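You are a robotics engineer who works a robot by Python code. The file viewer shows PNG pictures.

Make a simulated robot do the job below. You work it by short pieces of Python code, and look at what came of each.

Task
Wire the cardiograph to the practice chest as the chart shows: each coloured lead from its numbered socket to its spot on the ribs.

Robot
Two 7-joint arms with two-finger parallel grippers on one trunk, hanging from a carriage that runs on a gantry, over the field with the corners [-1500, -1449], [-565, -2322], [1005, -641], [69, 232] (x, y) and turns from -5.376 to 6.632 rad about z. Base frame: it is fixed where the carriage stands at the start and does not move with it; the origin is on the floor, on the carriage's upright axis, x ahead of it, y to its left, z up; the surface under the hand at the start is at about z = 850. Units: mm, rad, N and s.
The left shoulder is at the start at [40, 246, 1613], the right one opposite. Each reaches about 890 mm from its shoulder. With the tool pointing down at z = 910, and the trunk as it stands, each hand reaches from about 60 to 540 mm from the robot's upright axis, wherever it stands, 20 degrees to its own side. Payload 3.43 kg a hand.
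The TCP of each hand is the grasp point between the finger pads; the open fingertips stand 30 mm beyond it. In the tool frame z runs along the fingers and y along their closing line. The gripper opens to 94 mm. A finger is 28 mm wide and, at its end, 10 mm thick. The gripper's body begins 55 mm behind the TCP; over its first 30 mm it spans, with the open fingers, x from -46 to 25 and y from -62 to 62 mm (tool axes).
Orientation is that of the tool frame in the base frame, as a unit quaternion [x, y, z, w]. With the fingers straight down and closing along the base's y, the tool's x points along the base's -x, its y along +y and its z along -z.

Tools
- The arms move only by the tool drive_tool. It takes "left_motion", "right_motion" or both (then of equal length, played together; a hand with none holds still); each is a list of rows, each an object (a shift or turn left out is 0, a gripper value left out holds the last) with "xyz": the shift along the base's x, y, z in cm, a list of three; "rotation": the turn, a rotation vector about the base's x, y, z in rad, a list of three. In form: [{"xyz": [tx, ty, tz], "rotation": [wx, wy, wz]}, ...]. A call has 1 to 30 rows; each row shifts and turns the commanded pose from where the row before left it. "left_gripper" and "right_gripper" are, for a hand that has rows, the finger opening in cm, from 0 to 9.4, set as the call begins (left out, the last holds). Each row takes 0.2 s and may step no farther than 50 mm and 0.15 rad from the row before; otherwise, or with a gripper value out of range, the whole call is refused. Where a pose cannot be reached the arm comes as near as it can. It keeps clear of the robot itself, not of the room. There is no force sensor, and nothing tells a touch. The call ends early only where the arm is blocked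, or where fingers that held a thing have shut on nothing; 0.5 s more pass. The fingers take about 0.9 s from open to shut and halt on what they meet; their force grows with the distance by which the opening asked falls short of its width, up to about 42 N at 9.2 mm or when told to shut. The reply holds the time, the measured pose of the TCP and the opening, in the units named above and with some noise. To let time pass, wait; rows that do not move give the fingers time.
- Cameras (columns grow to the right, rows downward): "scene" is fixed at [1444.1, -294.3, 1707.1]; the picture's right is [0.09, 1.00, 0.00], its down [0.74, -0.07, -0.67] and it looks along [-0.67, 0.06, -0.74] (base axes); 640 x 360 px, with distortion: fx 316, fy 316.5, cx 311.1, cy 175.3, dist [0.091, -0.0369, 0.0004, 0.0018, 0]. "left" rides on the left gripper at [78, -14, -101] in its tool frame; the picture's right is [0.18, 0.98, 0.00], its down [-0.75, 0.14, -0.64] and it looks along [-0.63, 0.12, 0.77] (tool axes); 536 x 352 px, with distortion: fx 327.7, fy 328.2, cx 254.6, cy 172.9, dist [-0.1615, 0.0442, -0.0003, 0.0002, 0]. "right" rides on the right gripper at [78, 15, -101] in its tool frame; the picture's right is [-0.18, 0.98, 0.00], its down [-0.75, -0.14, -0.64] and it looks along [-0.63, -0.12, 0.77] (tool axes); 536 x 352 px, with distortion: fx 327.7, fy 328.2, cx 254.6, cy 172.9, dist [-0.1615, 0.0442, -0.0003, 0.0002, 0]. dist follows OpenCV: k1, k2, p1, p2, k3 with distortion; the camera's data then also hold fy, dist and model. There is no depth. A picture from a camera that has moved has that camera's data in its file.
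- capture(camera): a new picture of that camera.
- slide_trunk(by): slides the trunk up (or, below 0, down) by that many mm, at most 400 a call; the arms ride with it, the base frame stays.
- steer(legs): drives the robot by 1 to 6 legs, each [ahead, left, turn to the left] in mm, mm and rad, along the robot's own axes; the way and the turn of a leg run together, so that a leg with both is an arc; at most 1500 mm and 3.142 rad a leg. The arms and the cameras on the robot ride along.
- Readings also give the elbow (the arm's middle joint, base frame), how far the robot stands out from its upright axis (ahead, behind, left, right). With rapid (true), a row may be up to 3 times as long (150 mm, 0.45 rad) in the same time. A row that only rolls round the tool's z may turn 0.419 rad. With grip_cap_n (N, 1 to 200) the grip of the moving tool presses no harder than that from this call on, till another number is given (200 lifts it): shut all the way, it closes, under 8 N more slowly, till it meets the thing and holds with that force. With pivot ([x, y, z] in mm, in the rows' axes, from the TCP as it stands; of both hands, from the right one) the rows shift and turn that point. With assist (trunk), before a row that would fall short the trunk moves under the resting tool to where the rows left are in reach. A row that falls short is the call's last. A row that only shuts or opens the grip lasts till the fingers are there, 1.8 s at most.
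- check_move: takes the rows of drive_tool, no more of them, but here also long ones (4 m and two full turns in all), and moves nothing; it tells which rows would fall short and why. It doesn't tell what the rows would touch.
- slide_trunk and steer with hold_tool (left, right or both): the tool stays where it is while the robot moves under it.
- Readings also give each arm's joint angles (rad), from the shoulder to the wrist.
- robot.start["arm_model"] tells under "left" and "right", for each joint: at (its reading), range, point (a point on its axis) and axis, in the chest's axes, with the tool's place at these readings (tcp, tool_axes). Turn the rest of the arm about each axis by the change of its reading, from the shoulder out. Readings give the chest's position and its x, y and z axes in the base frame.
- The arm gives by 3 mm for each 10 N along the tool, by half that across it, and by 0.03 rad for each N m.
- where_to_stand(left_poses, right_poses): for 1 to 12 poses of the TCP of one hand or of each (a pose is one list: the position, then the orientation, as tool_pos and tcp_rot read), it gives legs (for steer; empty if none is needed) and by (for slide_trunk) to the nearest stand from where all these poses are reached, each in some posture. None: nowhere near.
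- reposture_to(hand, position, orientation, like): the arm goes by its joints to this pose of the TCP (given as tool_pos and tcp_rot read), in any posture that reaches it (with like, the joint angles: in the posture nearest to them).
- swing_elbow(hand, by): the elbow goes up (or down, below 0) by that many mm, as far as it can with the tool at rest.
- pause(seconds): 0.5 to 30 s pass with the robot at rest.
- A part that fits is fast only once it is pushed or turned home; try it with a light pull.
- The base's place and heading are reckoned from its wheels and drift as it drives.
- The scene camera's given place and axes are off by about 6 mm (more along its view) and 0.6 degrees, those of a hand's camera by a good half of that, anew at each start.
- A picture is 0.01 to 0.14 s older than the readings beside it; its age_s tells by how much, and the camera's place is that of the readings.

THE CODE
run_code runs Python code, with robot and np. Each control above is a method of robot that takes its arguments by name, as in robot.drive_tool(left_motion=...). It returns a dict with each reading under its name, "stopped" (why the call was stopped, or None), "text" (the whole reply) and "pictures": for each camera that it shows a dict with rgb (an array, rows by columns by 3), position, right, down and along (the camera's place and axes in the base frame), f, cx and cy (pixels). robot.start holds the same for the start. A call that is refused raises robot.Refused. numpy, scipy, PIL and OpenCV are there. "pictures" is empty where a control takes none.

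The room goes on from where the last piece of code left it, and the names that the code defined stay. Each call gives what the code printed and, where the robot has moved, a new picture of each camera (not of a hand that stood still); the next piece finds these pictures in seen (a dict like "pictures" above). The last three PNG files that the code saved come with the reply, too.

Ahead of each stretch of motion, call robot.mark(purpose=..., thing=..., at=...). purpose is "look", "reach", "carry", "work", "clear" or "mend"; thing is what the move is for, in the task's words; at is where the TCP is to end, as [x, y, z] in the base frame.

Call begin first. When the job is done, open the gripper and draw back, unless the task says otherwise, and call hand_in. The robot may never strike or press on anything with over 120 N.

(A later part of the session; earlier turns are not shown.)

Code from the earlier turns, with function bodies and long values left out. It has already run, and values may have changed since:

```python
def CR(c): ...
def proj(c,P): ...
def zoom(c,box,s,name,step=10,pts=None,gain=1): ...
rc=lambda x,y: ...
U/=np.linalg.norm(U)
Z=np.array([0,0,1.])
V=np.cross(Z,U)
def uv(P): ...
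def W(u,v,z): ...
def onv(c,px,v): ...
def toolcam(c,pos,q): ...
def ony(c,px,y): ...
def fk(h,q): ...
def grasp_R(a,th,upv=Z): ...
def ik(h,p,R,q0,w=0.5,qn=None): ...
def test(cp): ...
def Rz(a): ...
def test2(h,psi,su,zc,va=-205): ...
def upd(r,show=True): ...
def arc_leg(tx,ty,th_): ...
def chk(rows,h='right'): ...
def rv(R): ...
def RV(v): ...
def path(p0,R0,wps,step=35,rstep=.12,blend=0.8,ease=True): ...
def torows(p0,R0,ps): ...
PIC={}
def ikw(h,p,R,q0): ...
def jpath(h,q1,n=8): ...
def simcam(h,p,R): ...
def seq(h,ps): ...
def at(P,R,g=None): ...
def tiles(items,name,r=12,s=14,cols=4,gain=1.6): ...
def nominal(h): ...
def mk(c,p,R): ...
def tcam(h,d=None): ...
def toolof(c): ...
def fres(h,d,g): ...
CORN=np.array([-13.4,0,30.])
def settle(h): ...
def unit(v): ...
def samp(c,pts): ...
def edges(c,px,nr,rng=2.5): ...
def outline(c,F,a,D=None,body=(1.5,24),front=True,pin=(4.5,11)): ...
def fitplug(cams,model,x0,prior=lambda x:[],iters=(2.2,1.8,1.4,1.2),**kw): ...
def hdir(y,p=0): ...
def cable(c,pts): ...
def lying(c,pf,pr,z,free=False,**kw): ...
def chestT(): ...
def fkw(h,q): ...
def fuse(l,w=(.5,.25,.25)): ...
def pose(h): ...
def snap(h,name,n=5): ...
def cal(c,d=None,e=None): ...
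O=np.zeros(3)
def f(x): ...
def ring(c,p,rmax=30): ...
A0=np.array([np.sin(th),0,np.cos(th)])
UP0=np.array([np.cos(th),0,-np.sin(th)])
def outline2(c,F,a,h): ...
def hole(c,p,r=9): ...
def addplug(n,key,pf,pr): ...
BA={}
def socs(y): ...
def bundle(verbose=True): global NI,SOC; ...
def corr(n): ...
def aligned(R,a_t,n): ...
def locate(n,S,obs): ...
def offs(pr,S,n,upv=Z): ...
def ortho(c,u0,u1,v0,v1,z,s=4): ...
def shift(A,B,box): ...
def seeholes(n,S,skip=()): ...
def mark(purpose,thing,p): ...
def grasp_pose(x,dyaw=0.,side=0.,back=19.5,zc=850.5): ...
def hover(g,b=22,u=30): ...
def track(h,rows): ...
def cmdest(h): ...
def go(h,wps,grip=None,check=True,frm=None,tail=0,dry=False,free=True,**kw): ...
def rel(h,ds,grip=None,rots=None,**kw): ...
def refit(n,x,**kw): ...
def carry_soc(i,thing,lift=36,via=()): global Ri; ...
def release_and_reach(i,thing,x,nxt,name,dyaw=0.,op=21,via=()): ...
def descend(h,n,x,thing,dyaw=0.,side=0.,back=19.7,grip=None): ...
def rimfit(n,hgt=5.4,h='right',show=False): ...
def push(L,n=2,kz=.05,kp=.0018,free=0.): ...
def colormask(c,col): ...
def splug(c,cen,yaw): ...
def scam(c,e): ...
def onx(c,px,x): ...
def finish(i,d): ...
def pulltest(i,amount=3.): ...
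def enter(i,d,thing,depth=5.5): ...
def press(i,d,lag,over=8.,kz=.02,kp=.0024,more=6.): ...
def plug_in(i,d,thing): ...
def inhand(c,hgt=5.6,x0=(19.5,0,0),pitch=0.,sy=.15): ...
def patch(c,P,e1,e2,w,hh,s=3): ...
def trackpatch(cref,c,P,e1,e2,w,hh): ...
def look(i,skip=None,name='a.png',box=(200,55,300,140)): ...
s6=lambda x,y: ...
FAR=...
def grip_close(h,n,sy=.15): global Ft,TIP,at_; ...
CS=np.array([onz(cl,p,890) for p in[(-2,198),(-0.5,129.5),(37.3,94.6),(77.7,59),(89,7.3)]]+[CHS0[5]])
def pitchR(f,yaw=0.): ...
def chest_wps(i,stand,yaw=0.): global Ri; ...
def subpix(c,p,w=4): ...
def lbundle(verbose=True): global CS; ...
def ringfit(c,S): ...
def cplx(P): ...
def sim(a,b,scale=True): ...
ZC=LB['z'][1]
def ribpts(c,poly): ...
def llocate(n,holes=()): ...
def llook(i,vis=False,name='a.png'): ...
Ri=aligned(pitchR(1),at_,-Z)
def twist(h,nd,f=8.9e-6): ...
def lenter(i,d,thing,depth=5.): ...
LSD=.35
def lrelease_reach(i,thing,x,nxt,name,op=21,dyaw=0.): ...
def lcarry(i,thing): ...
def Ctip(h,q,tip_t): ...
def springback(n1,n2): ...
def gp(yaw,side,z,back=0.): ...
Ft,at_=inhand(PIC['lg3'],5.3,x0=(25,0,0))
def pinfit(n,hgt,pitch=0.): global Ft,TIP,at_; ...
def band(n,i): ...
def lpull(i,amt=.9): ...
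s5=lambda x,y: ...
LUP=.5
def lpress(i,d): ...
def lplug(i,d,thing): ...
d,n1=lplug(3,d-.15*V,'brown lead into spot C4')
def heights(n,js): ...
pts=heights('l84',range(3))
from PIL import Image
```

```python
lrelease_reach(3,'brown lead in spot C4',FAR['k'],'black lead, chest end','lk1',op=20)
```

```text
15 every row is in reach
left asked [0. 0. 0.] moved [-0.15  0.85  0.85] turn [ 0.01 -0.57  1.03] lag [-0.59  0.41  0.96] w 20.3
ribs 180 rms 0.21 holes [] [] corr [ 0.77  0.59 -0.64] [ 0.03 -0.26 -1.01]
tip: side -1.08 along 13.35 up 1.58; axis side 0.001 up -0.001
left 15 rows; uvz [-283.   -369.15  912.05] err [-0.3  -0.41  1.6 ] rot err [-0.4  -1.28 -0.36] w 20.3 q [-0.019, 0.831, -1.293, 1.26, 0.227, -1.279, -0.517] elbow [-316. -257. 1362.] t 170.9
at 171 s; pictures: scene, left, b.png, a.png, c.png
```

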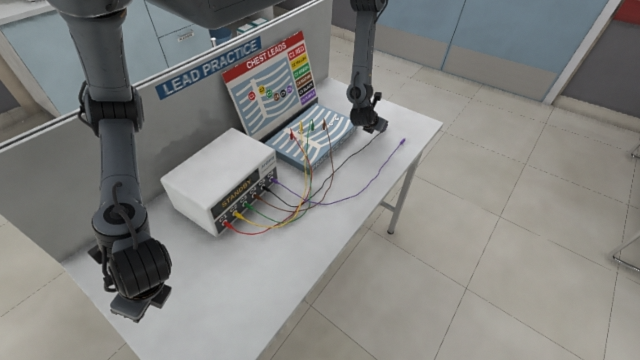

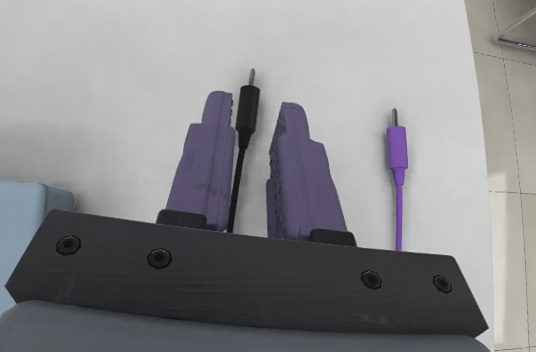

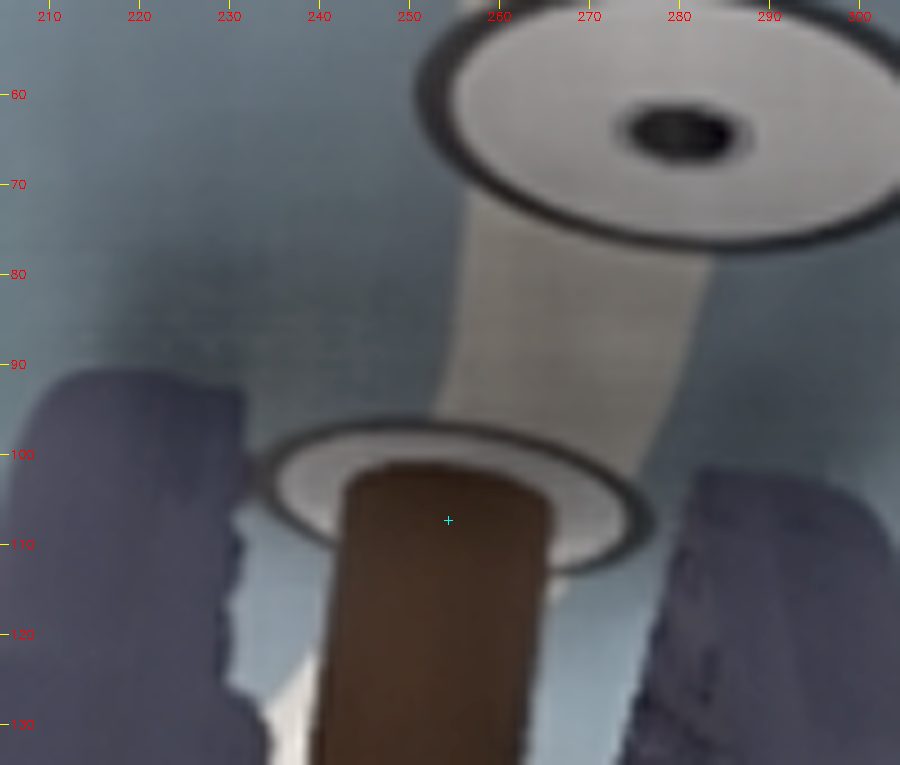

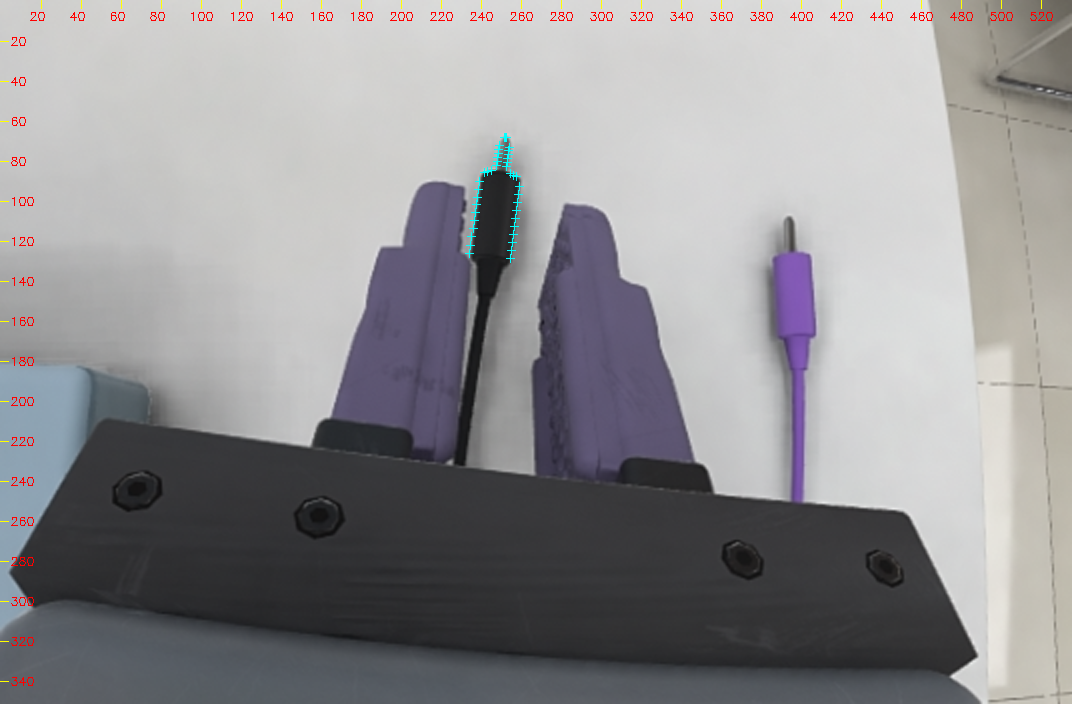

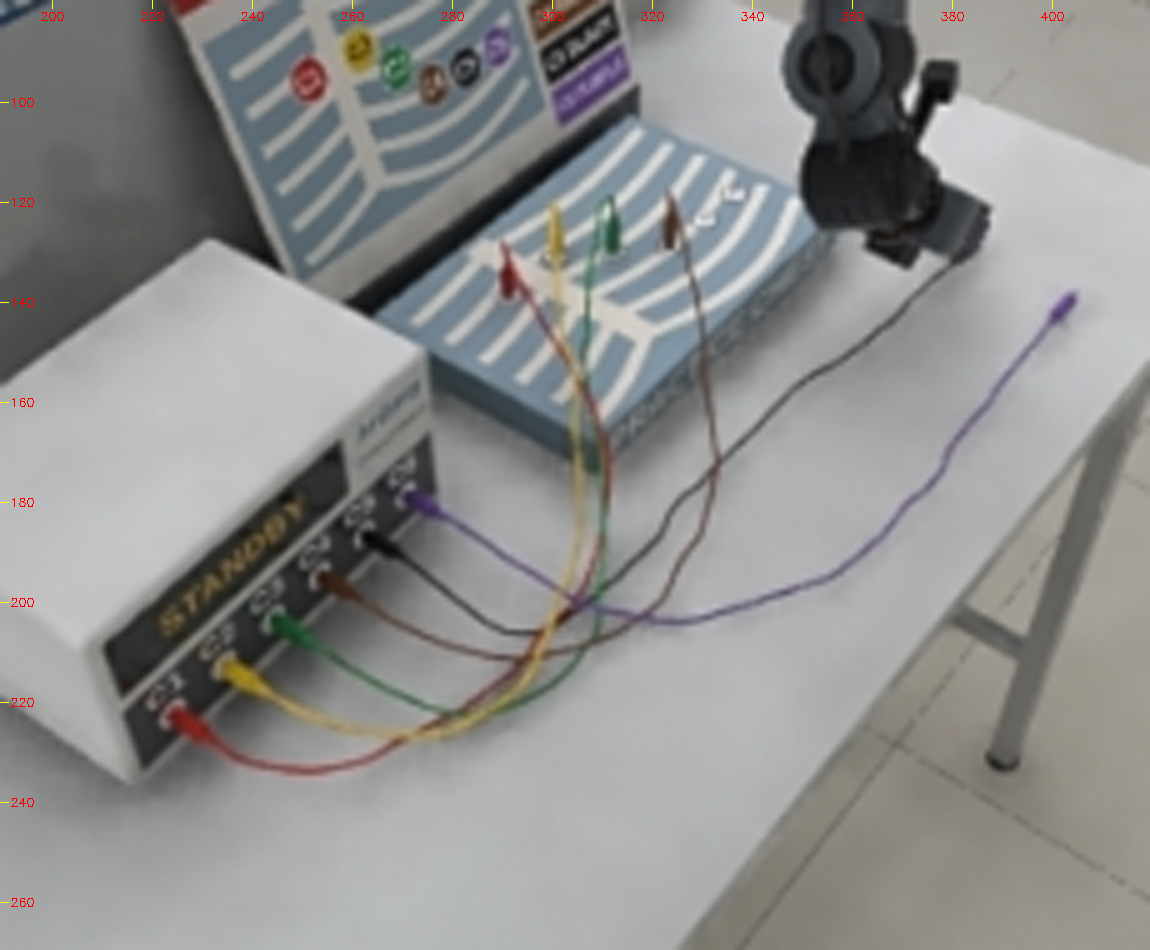

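```python
try: print('purple now',refit('lk1',FAR['p']))
except Exception as e: print(e)
C=descend('left','lk1',FAR['k'],'black lead, chest end',back=19.8); assert C[2]<851.8
grip_close('left','lk2'); print((Ft-CORN)@A0)
```

```text
plug [-242.84 -467.54    0.02] rms 0.2
purple now [-242.84 -467.54    0.02]
plug [-226.93 -373.36   -0.08] rms 0.13
left 5 rows; uvz [-261.82 -370.47  880.94] err [-0.83  0.23  0.59] rot err [-0.04  0.85 -2.34] w 20.3 q [-0.005, 0.747, -1.279, 1.054, 0.197, -1.152, -0.504] elbow [-338. -261. 1345.] t 172.2
corner [-247.52 -371.62  851.38]
left asked [0. 0. 0.] moved [-0.01  0.07 -0.03] turn [-0.01  0.18  0.09] lag [-0.97  0.12  1.29] w 10.1
corner z 851.35
in hand [20.46 -0.16 -0.  ] rms 0.17 tip px [256.1   77.22]
20.463231465862048
at 173 s; pictures: scene, left, b.png
```

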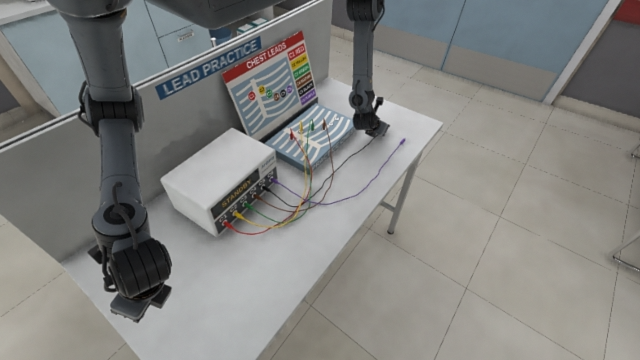

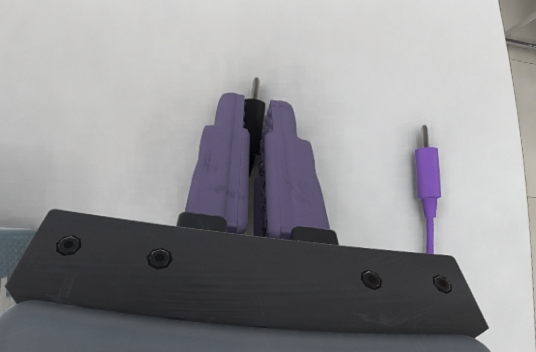

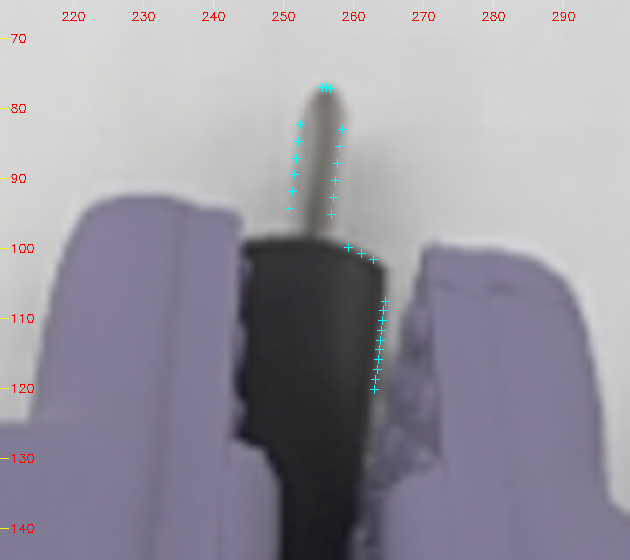

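```python
d,n=lcarry(4,'black lead to spot C5 on the chest')
```

```text
left 16 rows; uvz [-355.19 -196.84  945.46] err [-0.99  1.28  1.42] rot err [-0.29  0.94  1.2 ] w 10.1 q [-0.471, 1.11, -0.967, 1.196, -0.262, 0.646, -0.288] elbow [-256. -194. 1450.] t 176.7
ribs 193 rms 0.19 holes [4] [-0.09  0.15] corr [-0.58  0.15 -0.72] [ 0.42 -0.73 -3.11]
tip: side -1.83 along -5.71 up -1.08; axis side -0.000 up -0.000
l86 fwd 20.50 y -0.09 pitch 0.037 rms 0.12
at 177 s; pictures: scene, left, a.png, c.png
```

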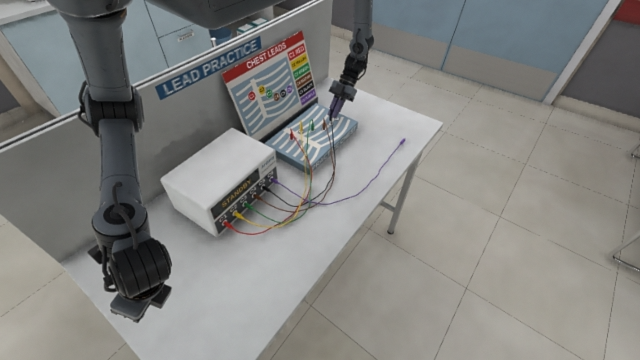

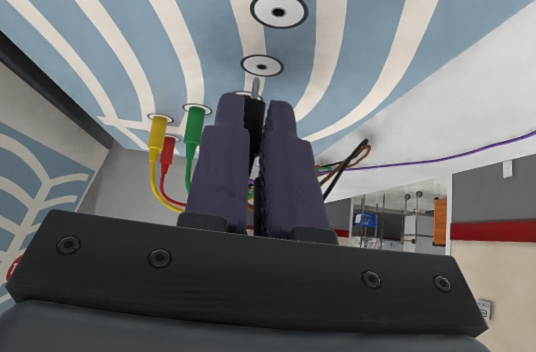

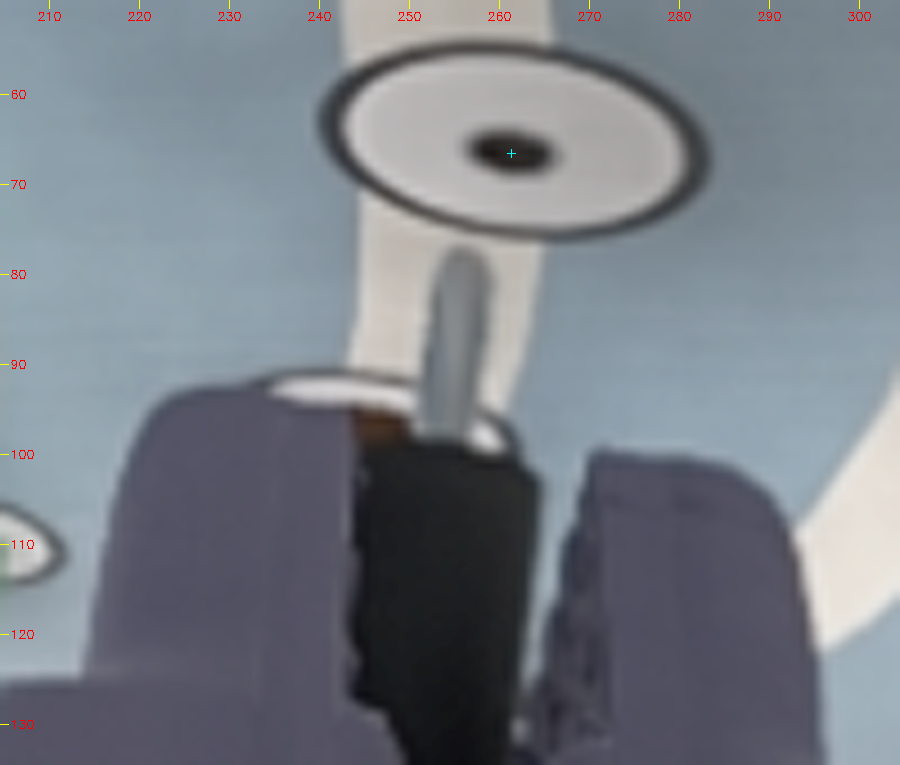

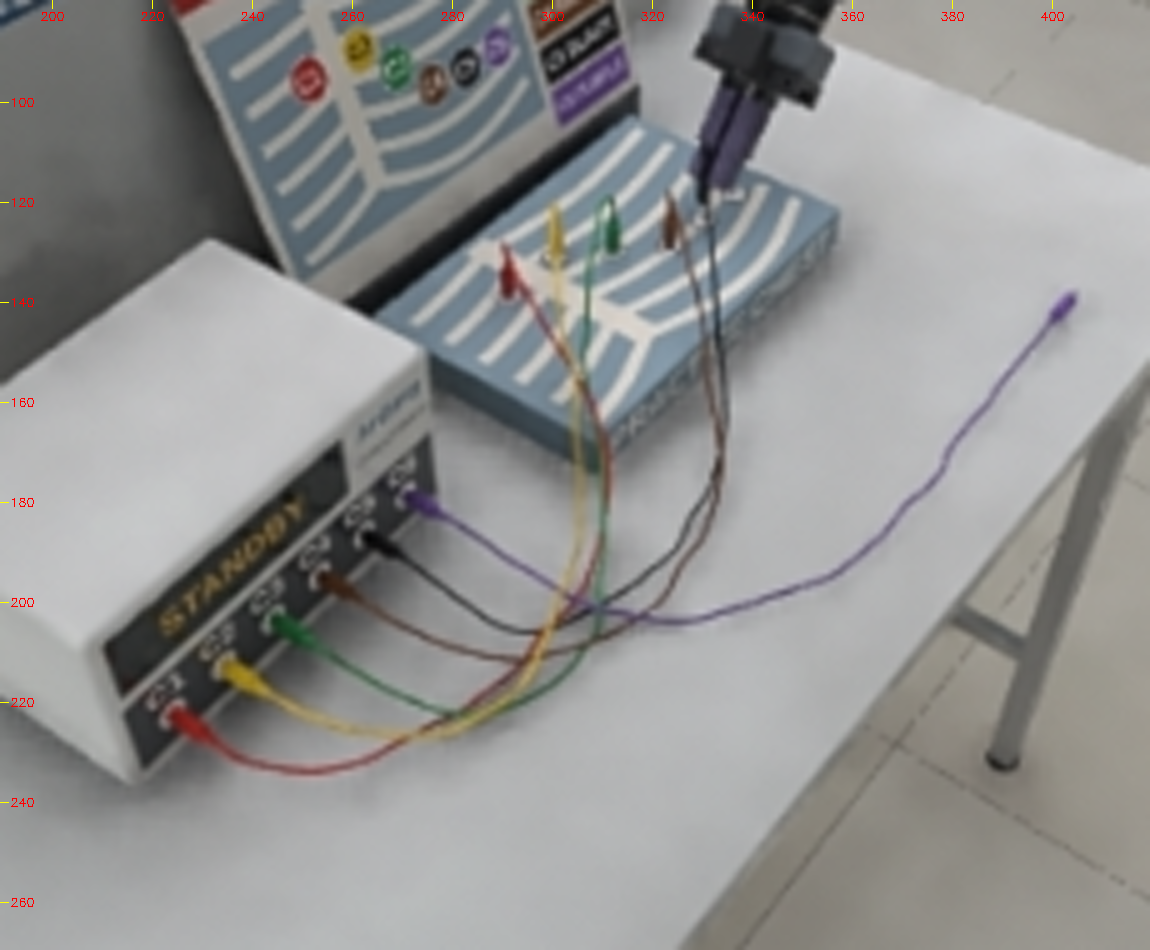

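```python
print(LUP,LSD,(Ft-CORN)@UP0)
for nn in ['lk2','l86','l81','l80']:
    try: rimfit(nn,(Ft-CORN)@UP0,'left')
    except Exception as e: print(nn,e)
```

```text
0.5 0.35 4.854707175967863
lk2 fwd 20.46 y -0.08 pitch 0.030 rms 0.07
l86 fwd 20.50 y -0.09 pitch 0.037 rms 0.12
l81 fwd 24.84 y -1.67 pitch 1.015 rms 0.25
l80 fwd 21.34 y 0.09 pitch 0.063 rms 0.16
at 177 s; pictures: none, as the robot has not moved
```

```python
d,n1=lplug(4,d-.15*V,'black lead into spot C5')
```

```text
left asked [ 1.58 -1.68 -9.71] moved [ 0.96 -2.56 -9.87] turn [ 3.94  3.61 -0.27] lag [-1.53  0.29  1.14] w 10.0
ribs 194 rms 0.16 holes [] [] corr [ 0.33  0.56 -0.65] [ 0.16  0.28 -1.12]
tip: side 0.19 along 3.97 up 0.56; axis side -0.004 up -0.005
left asked [  1.35  -0.35 -12.67] moved [  0.71   0.5  -10.91] turn [-5.26  4.09 -1.67] lag [-2.17  1.13  2.9 ] w 10.0
ribs 193 rms 0.15 holes [] [] corr [ 0.03  0.32 -0.42] [ 0.8   0.75 -0.42]
tip: side 0.13 along 14.54 up 0.74; axis side 0.001 up -0.009
l88 fwd 20.50 y -0.33 pitch 0.021 rms 0.09
l88 plug rim 7.20 ring 11.60 gap 0.06
left asked [-1.93  1.31  3.38] moved [-0.55  0.34  0.39] turn [-5.49 -4.07  0.25] lag [-0.8   0.16 -0.09] w 10.0
ribs 194 rms 0.15 holes [] [] corr [ 0.3   0.23 -0.74] [ 0.4   0.27 -0.83]
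tip: side 0.16 along 14.58 up 0.69; axis side 0.007 up -0.005
l89 plug rim 7.05 ring 11.55 gap 0.10
at 180 s; pictures: scene, left, b.png, a.png
```

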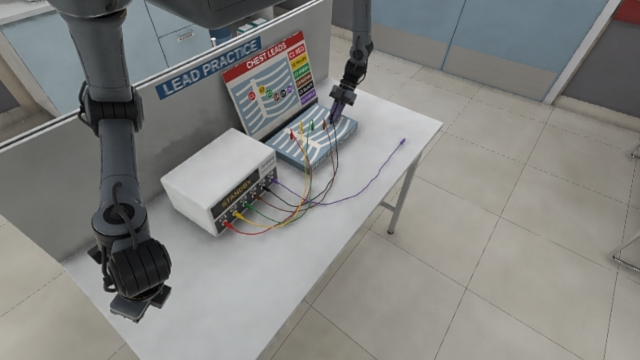

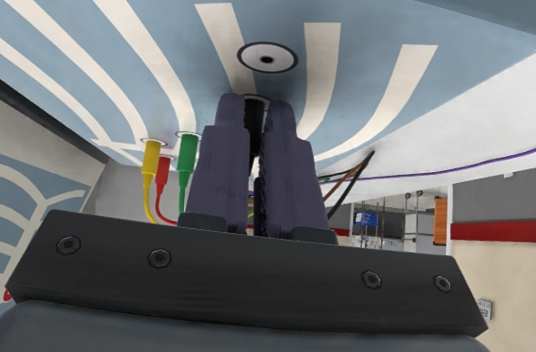

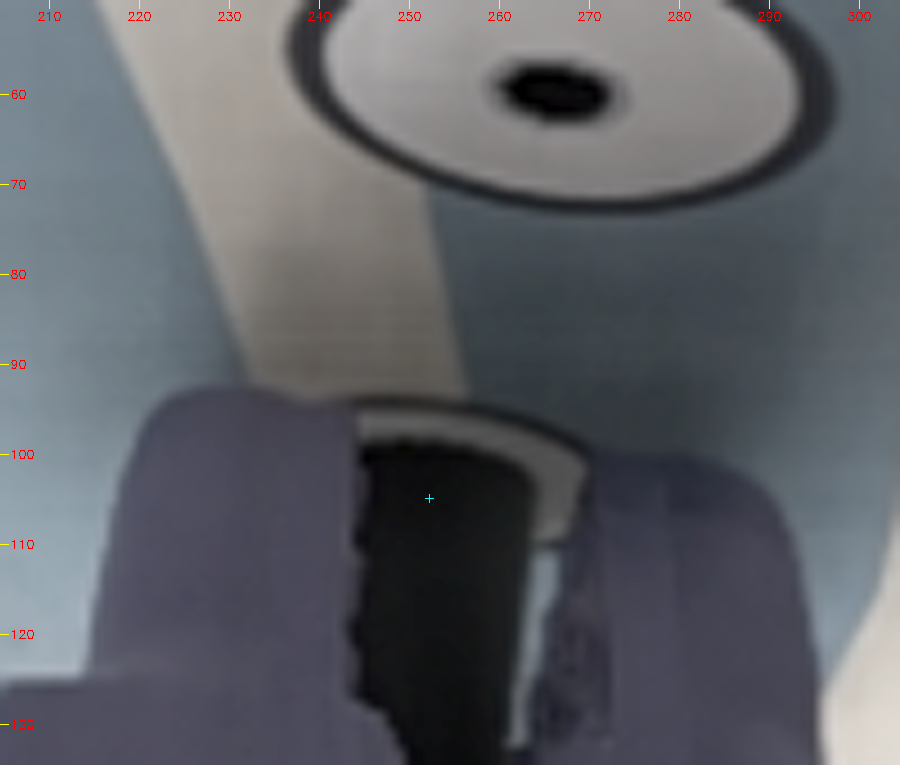

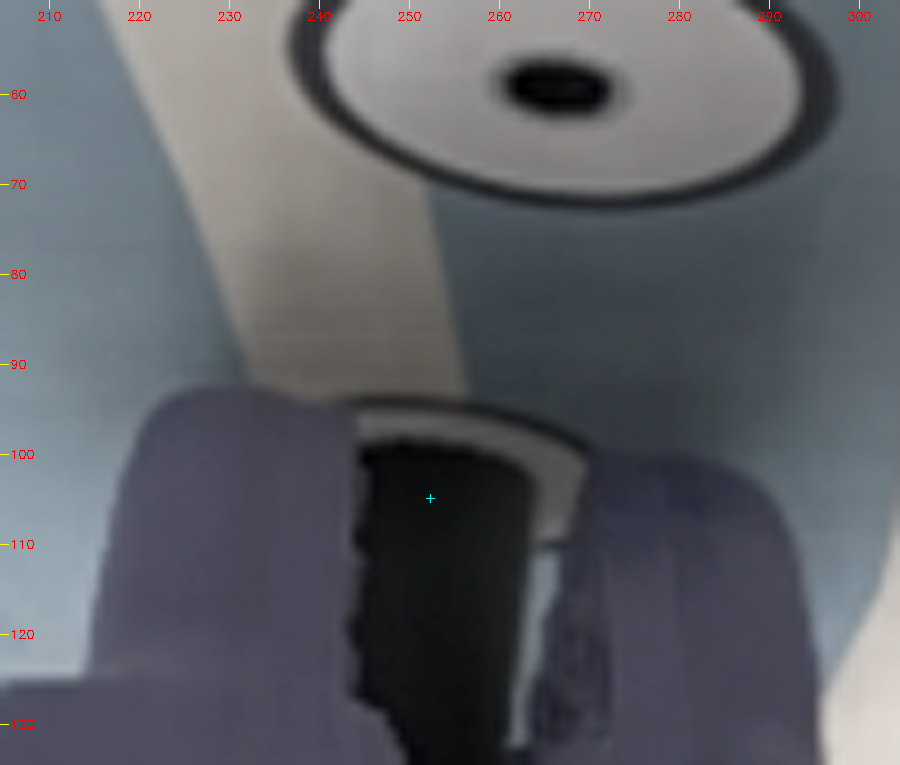

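```python
FAR['p']=np.array([-242.84,-467.4,0.02])
lrelease_reach(4,'black lead in spot C5',FAR['p'],'purple lead, chest end','lp1',op=20)
```

```text
15 every row is in reach
left asked [0. 0. 0.] moved [1.29 0.57 0.79] turn [ 0.84 -0.7   0.51] lag [0.49 0.73 0.7 ] w 20.3
ribs 169 rms 0.15 holes [] [] corr [ 0.15  0.42 -0.39] [ 0.05  0.5  -0.88]
tip: side -0.60 along 13.45 up 1.85; axis side 0.006 up -0.004
left 15 rows; uvz [-299.31 -469.03  911.89] err [-0.62 -0.51  1.44] rot err [ 3.6  -1.01 -2.11] w 20.3 q [0.159, 0.707, -1.143, 1.098, -0.199, -1.309, -0.328] elbow [-347. -311. 1344.] t 184.0
at 184 s; pictures: scene, left, b.png, a.png, c.png
```

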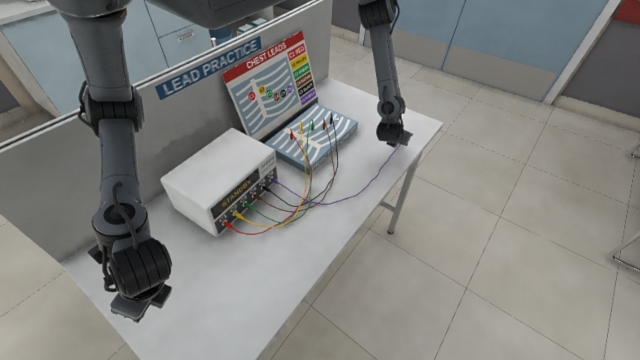

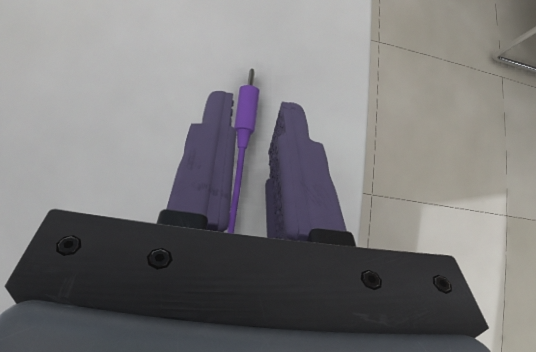

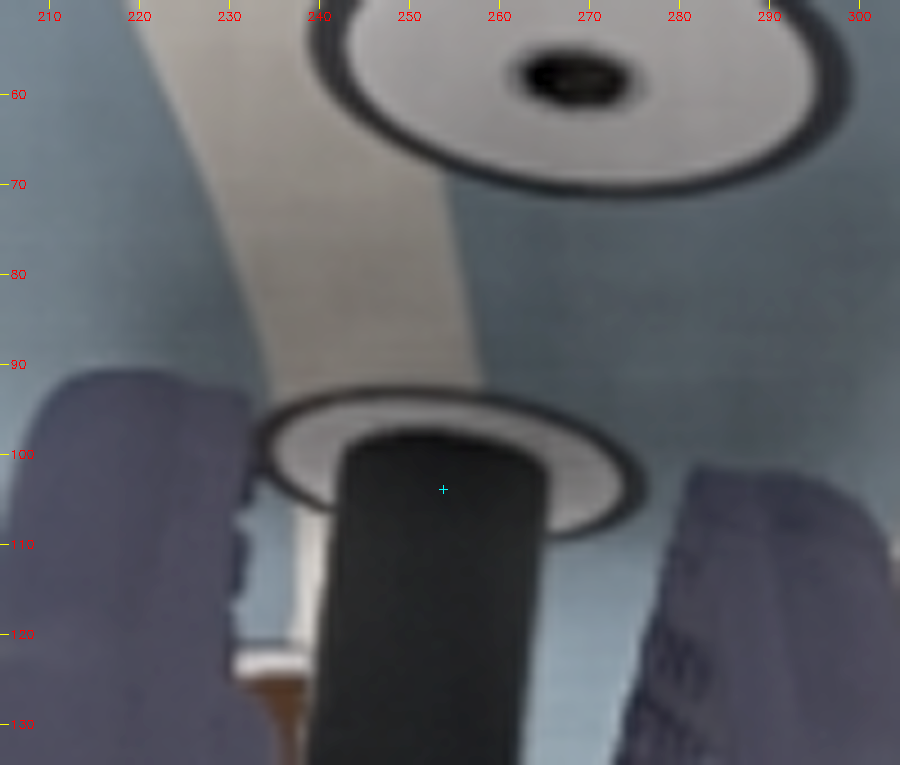

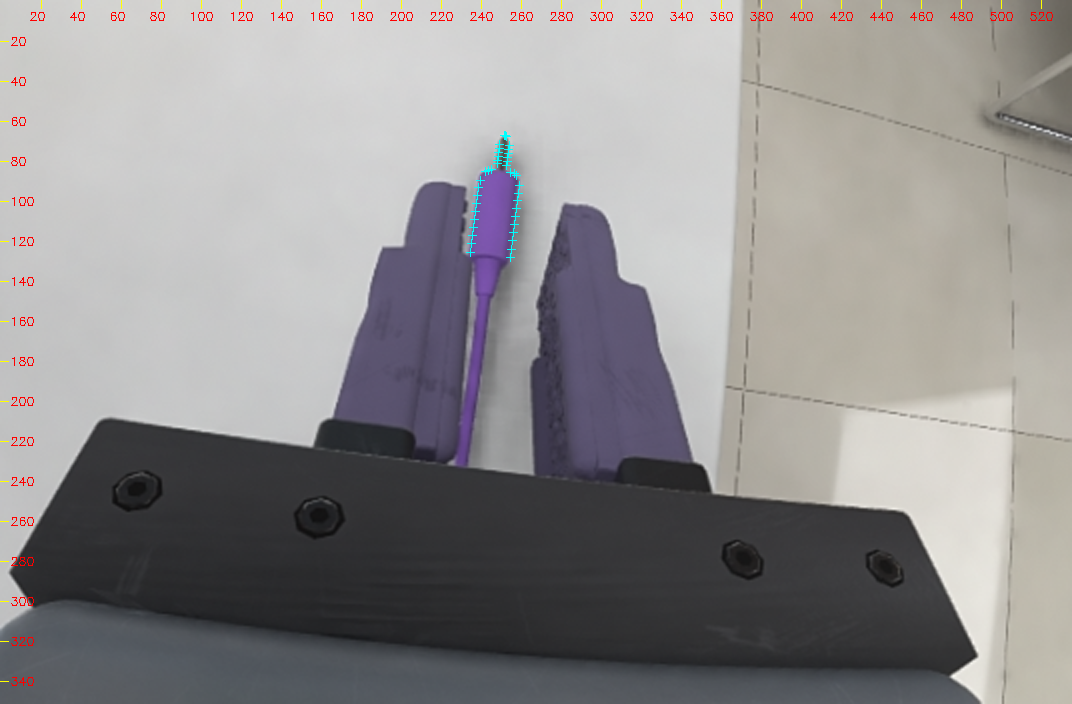

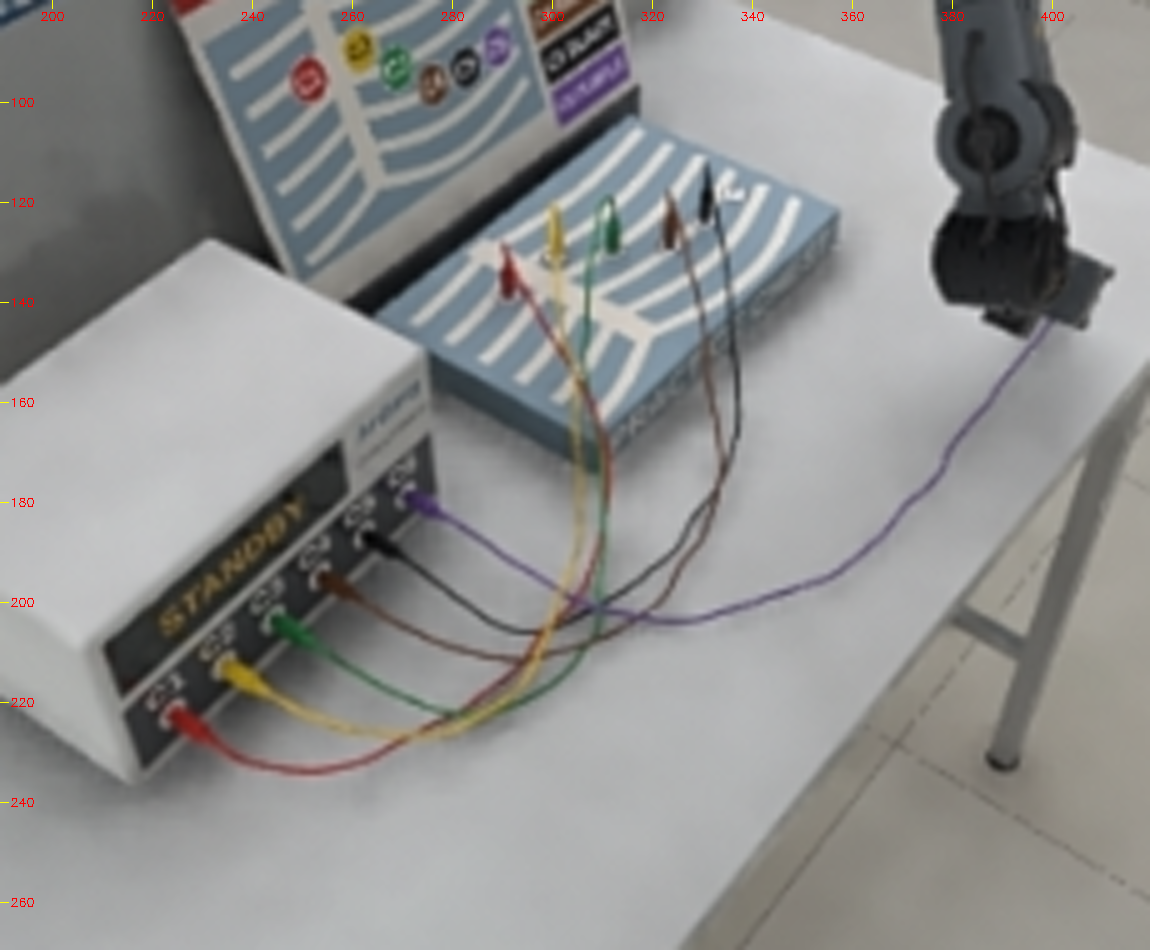

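```python
C=descend('left','lp1',FAR['p'],'purple lead, chest end',back=19.6); assert C[2]<851.8
grip_close('left','lp2'); print((Ft-CORN)@A0)
print(go('left',chest_wps(5,5),dry=True,rstep=.135))
```

```text
plug [-243.33 -467.1     0.02] rms 0.13
left 5 rows; uvz [-278.62 -467.48  880.65] err [-1.33  0.29  0.3 ] rot err [ 3.7   0.1  -2.23] w 20.3 q [0.202, 0.623, -1.204, 0.866, -0.152, -1.166, -0.347] elbow [-373. -322. 1327.] t 185.3
corner [-264.26 -467.12  851.1 ]
left asked [0. 0. 0.] moved [-0.09 -0.03  0.  ] turn [-0.18  0.53 -0.23] lag [-1.68  0.03  0.98] w 10.5
corner z 851.1
in hand [20.35 -0.01  0.  ] rms 0.21 tip px [256.46  77.27]
20.350985195572495
16 every row is in reach
True
at 186 s; pictures: scene, left, b.png
```

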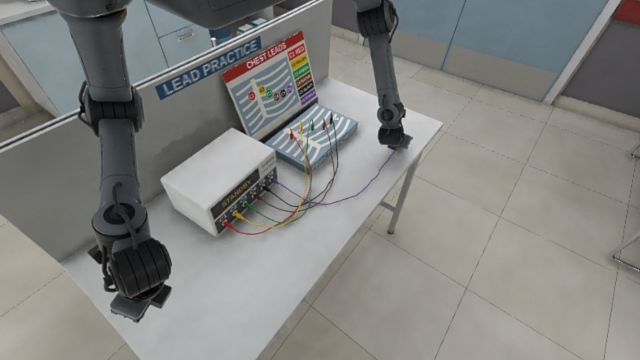

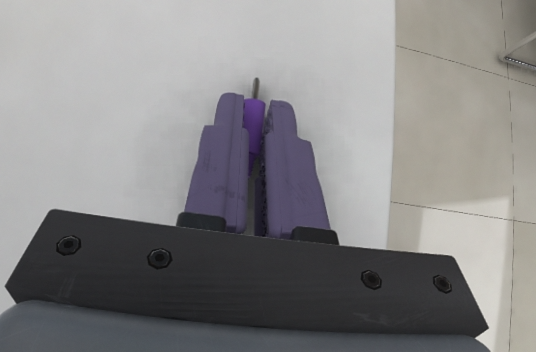

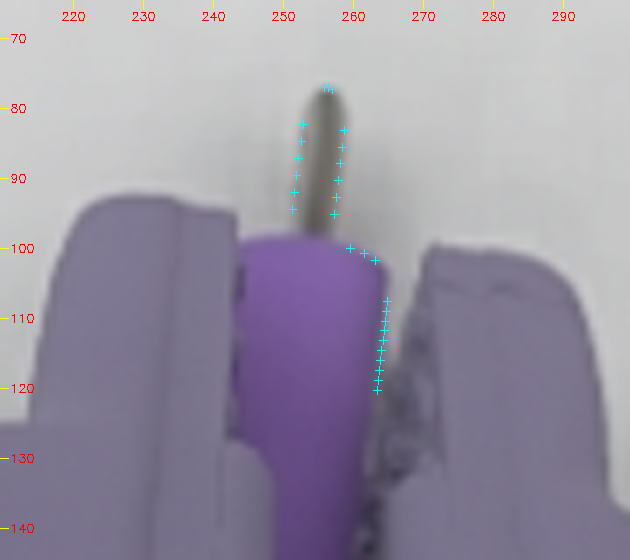

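```python
rimfit('lp2',(Ft-CORN)@UP0,'left')
d,n=lcarry(5,'purple lead to spot C6 on the chest')
```

```text
lp2 fwd 20.49 y 0.04 pitch 0.006 rms 0.04
left 16 rows; uvz [-313.12 -195.63  944.29] err [-2.35  1.91  0.36] rot err [-2.34  0.33 -3.88] w 10.5 q [-0.429, 1.089, -0.967, 1.038, -0.344, 0.764, -0.361] elbow [-260. -199. 1443.] t 189.7
ribs 184 rms 0.15 holes [5] [-0.05  0.13] corr [-0.63 -0.08 -0.24] [-0.25 -0.41 -3.67]
tip: side -2.25 along -5.11 up -2.48; axis side 0.003 up 0.000
l91 fwd 20.48 y -0.14 pitch 0.017 rms 0.17
at 190 s; pictures: scene, left, a.png, c.png
```

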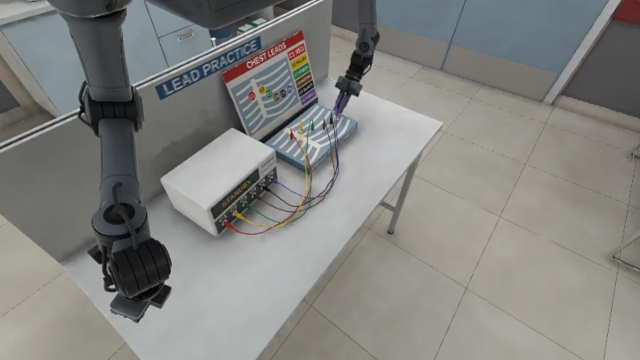

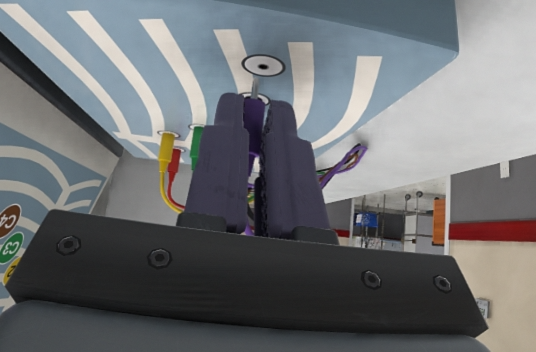

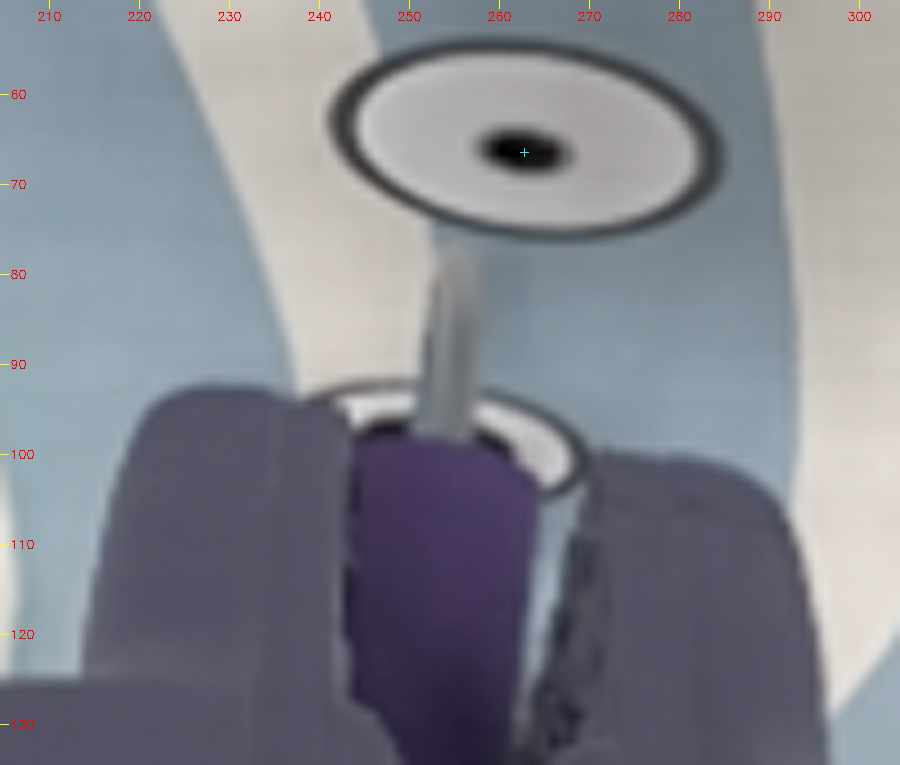

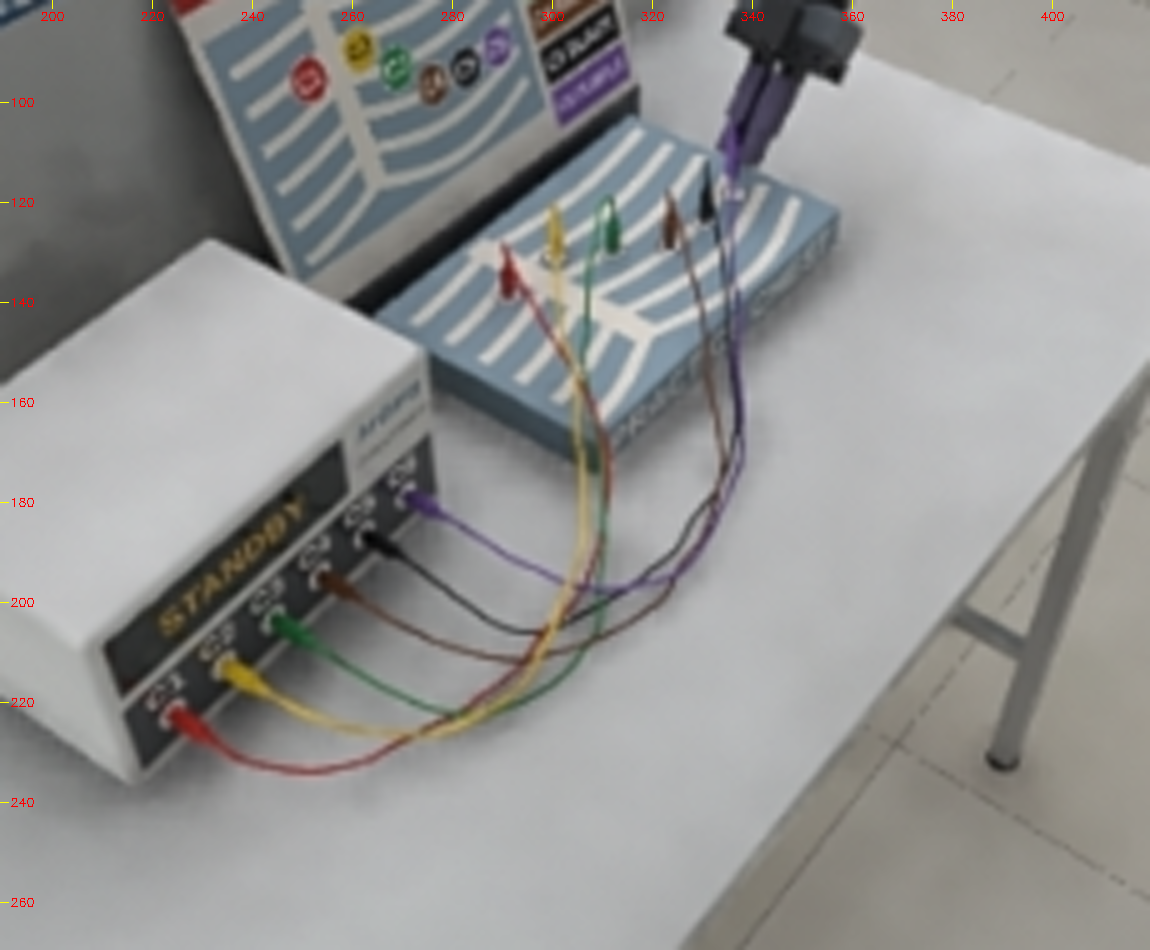

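```python
d,n1=lplug(5,d-.05*V,'purple lead into spot C6')
```

```text
left asked [ 2.98 -2.2  -9.11] moved [ 5.23 -2.76 -6.01] turn [-0.81  5.74  0.15] lag [0.07 1.17 3.34] w 10.5
ribs 179 rms 0.15 holes [] [] corr [-0.25  0.18 -0.57] [ 0.16 -0.28 -1.25]
tip: side 0.34 along 1.08 up 2.85; axis side 0.003 up -0.006
at 191 s; pictures: scene, left, b.png
```

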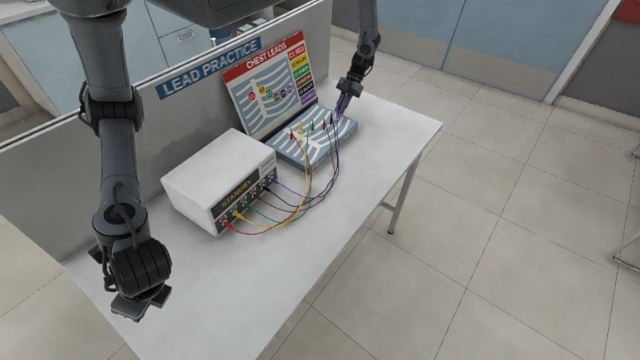

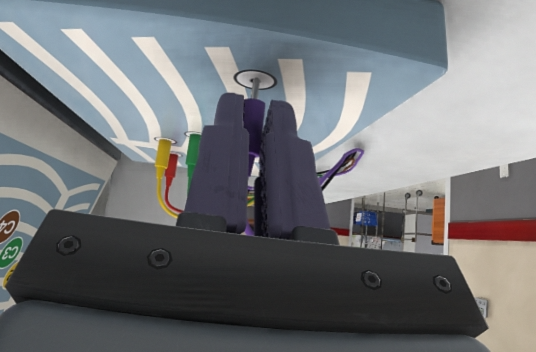

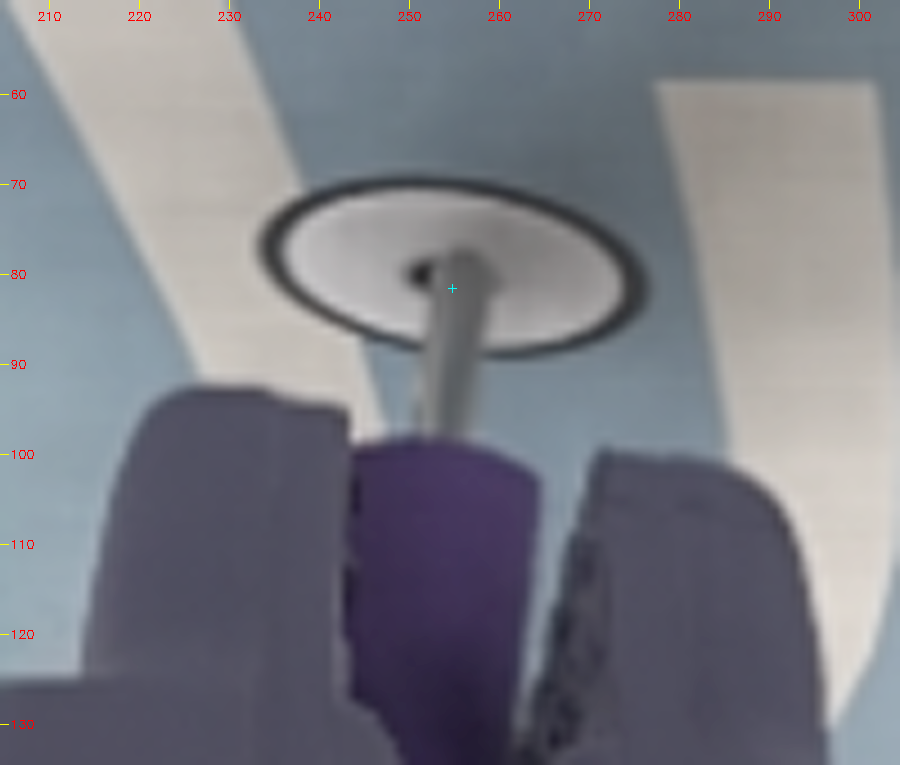

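```python
rimfit(n1,(Ft-CORN)@UP0,'left')
mark('mend','purple lead into spot C6',at(CS[5],Ri,Ft)[0])
rel('left',[1.8*Z-1.2*U+.2*V,-.9*U,-1.*Z,-1.*Z])
d,n=llook(5,name='b.png');rimfit(n,(Ft-CORN)@UP0,'left')
```

```text
l92 fwd 20.44 y -0.12 pitch 0.015 rms 0.06
left asked [-2.1  0.2 -0.2] moved [-3.24  0.29 -2.8 ] turn [ 2.47 -6.58 -0.72] lag [-1.07  1.26  0.74] w 10.5
ribs 178 rms 0.15 holes [] [] corr [ 0.    0.04 -0.22] [-0.09 -0.07 -1.5 ]
tip: side 0.05 along 3.69 up 0.17; axis side 0.001 up 0.001
l93 fwd 20.53 y -0.04 pitch -0.009 rms 0.14
at 192 s; pictures: scene, b.png
```

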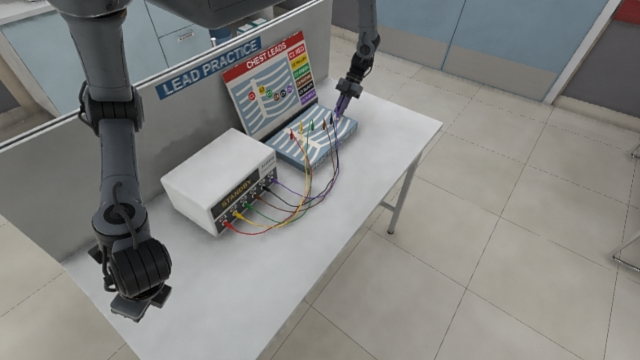

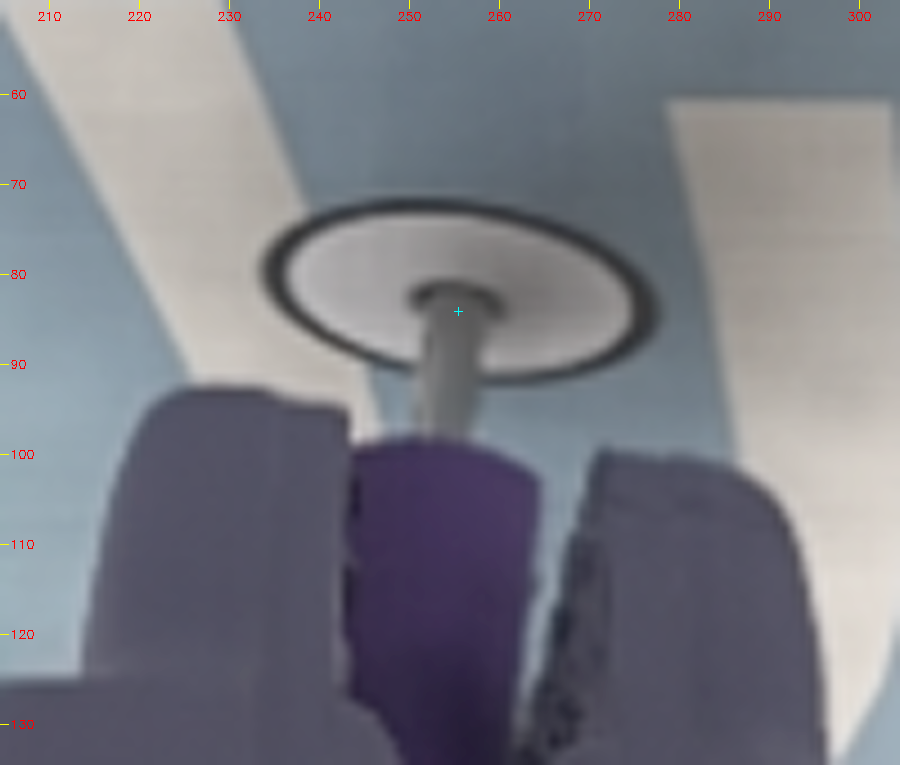

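```python
mark('work','purple lead into spot C6',at(CS[5],Ri,Ft)[0])
d,n,g=lpress(5,d)
if -d[2]>14.1 and g<.3: d,n,_,_=lpull(5,.6)
```

```text
left asked [  0.48  -0.27 -12.97] moved [ 0.48 -0.42 -9.82] turn [1.23 3.77 8.05] lag [-1.07  1.11  3.89] w 10.5
ribs 180 rms 0.14 holes [] [] corr [-0.24  0.64 -0.8 ] [ 0.46 -0.69 -1.47]
tip: side -0.01 along 14.01 up 0.26; axis side -0.001 up -0.003
l94 fwd 20.47 y -0.11 pitch 0.013 rms 0.08
l94 plug rim 5.35 ring 11.30 gap 0.70
at 193 s; pictures: scene, left, b.png
```

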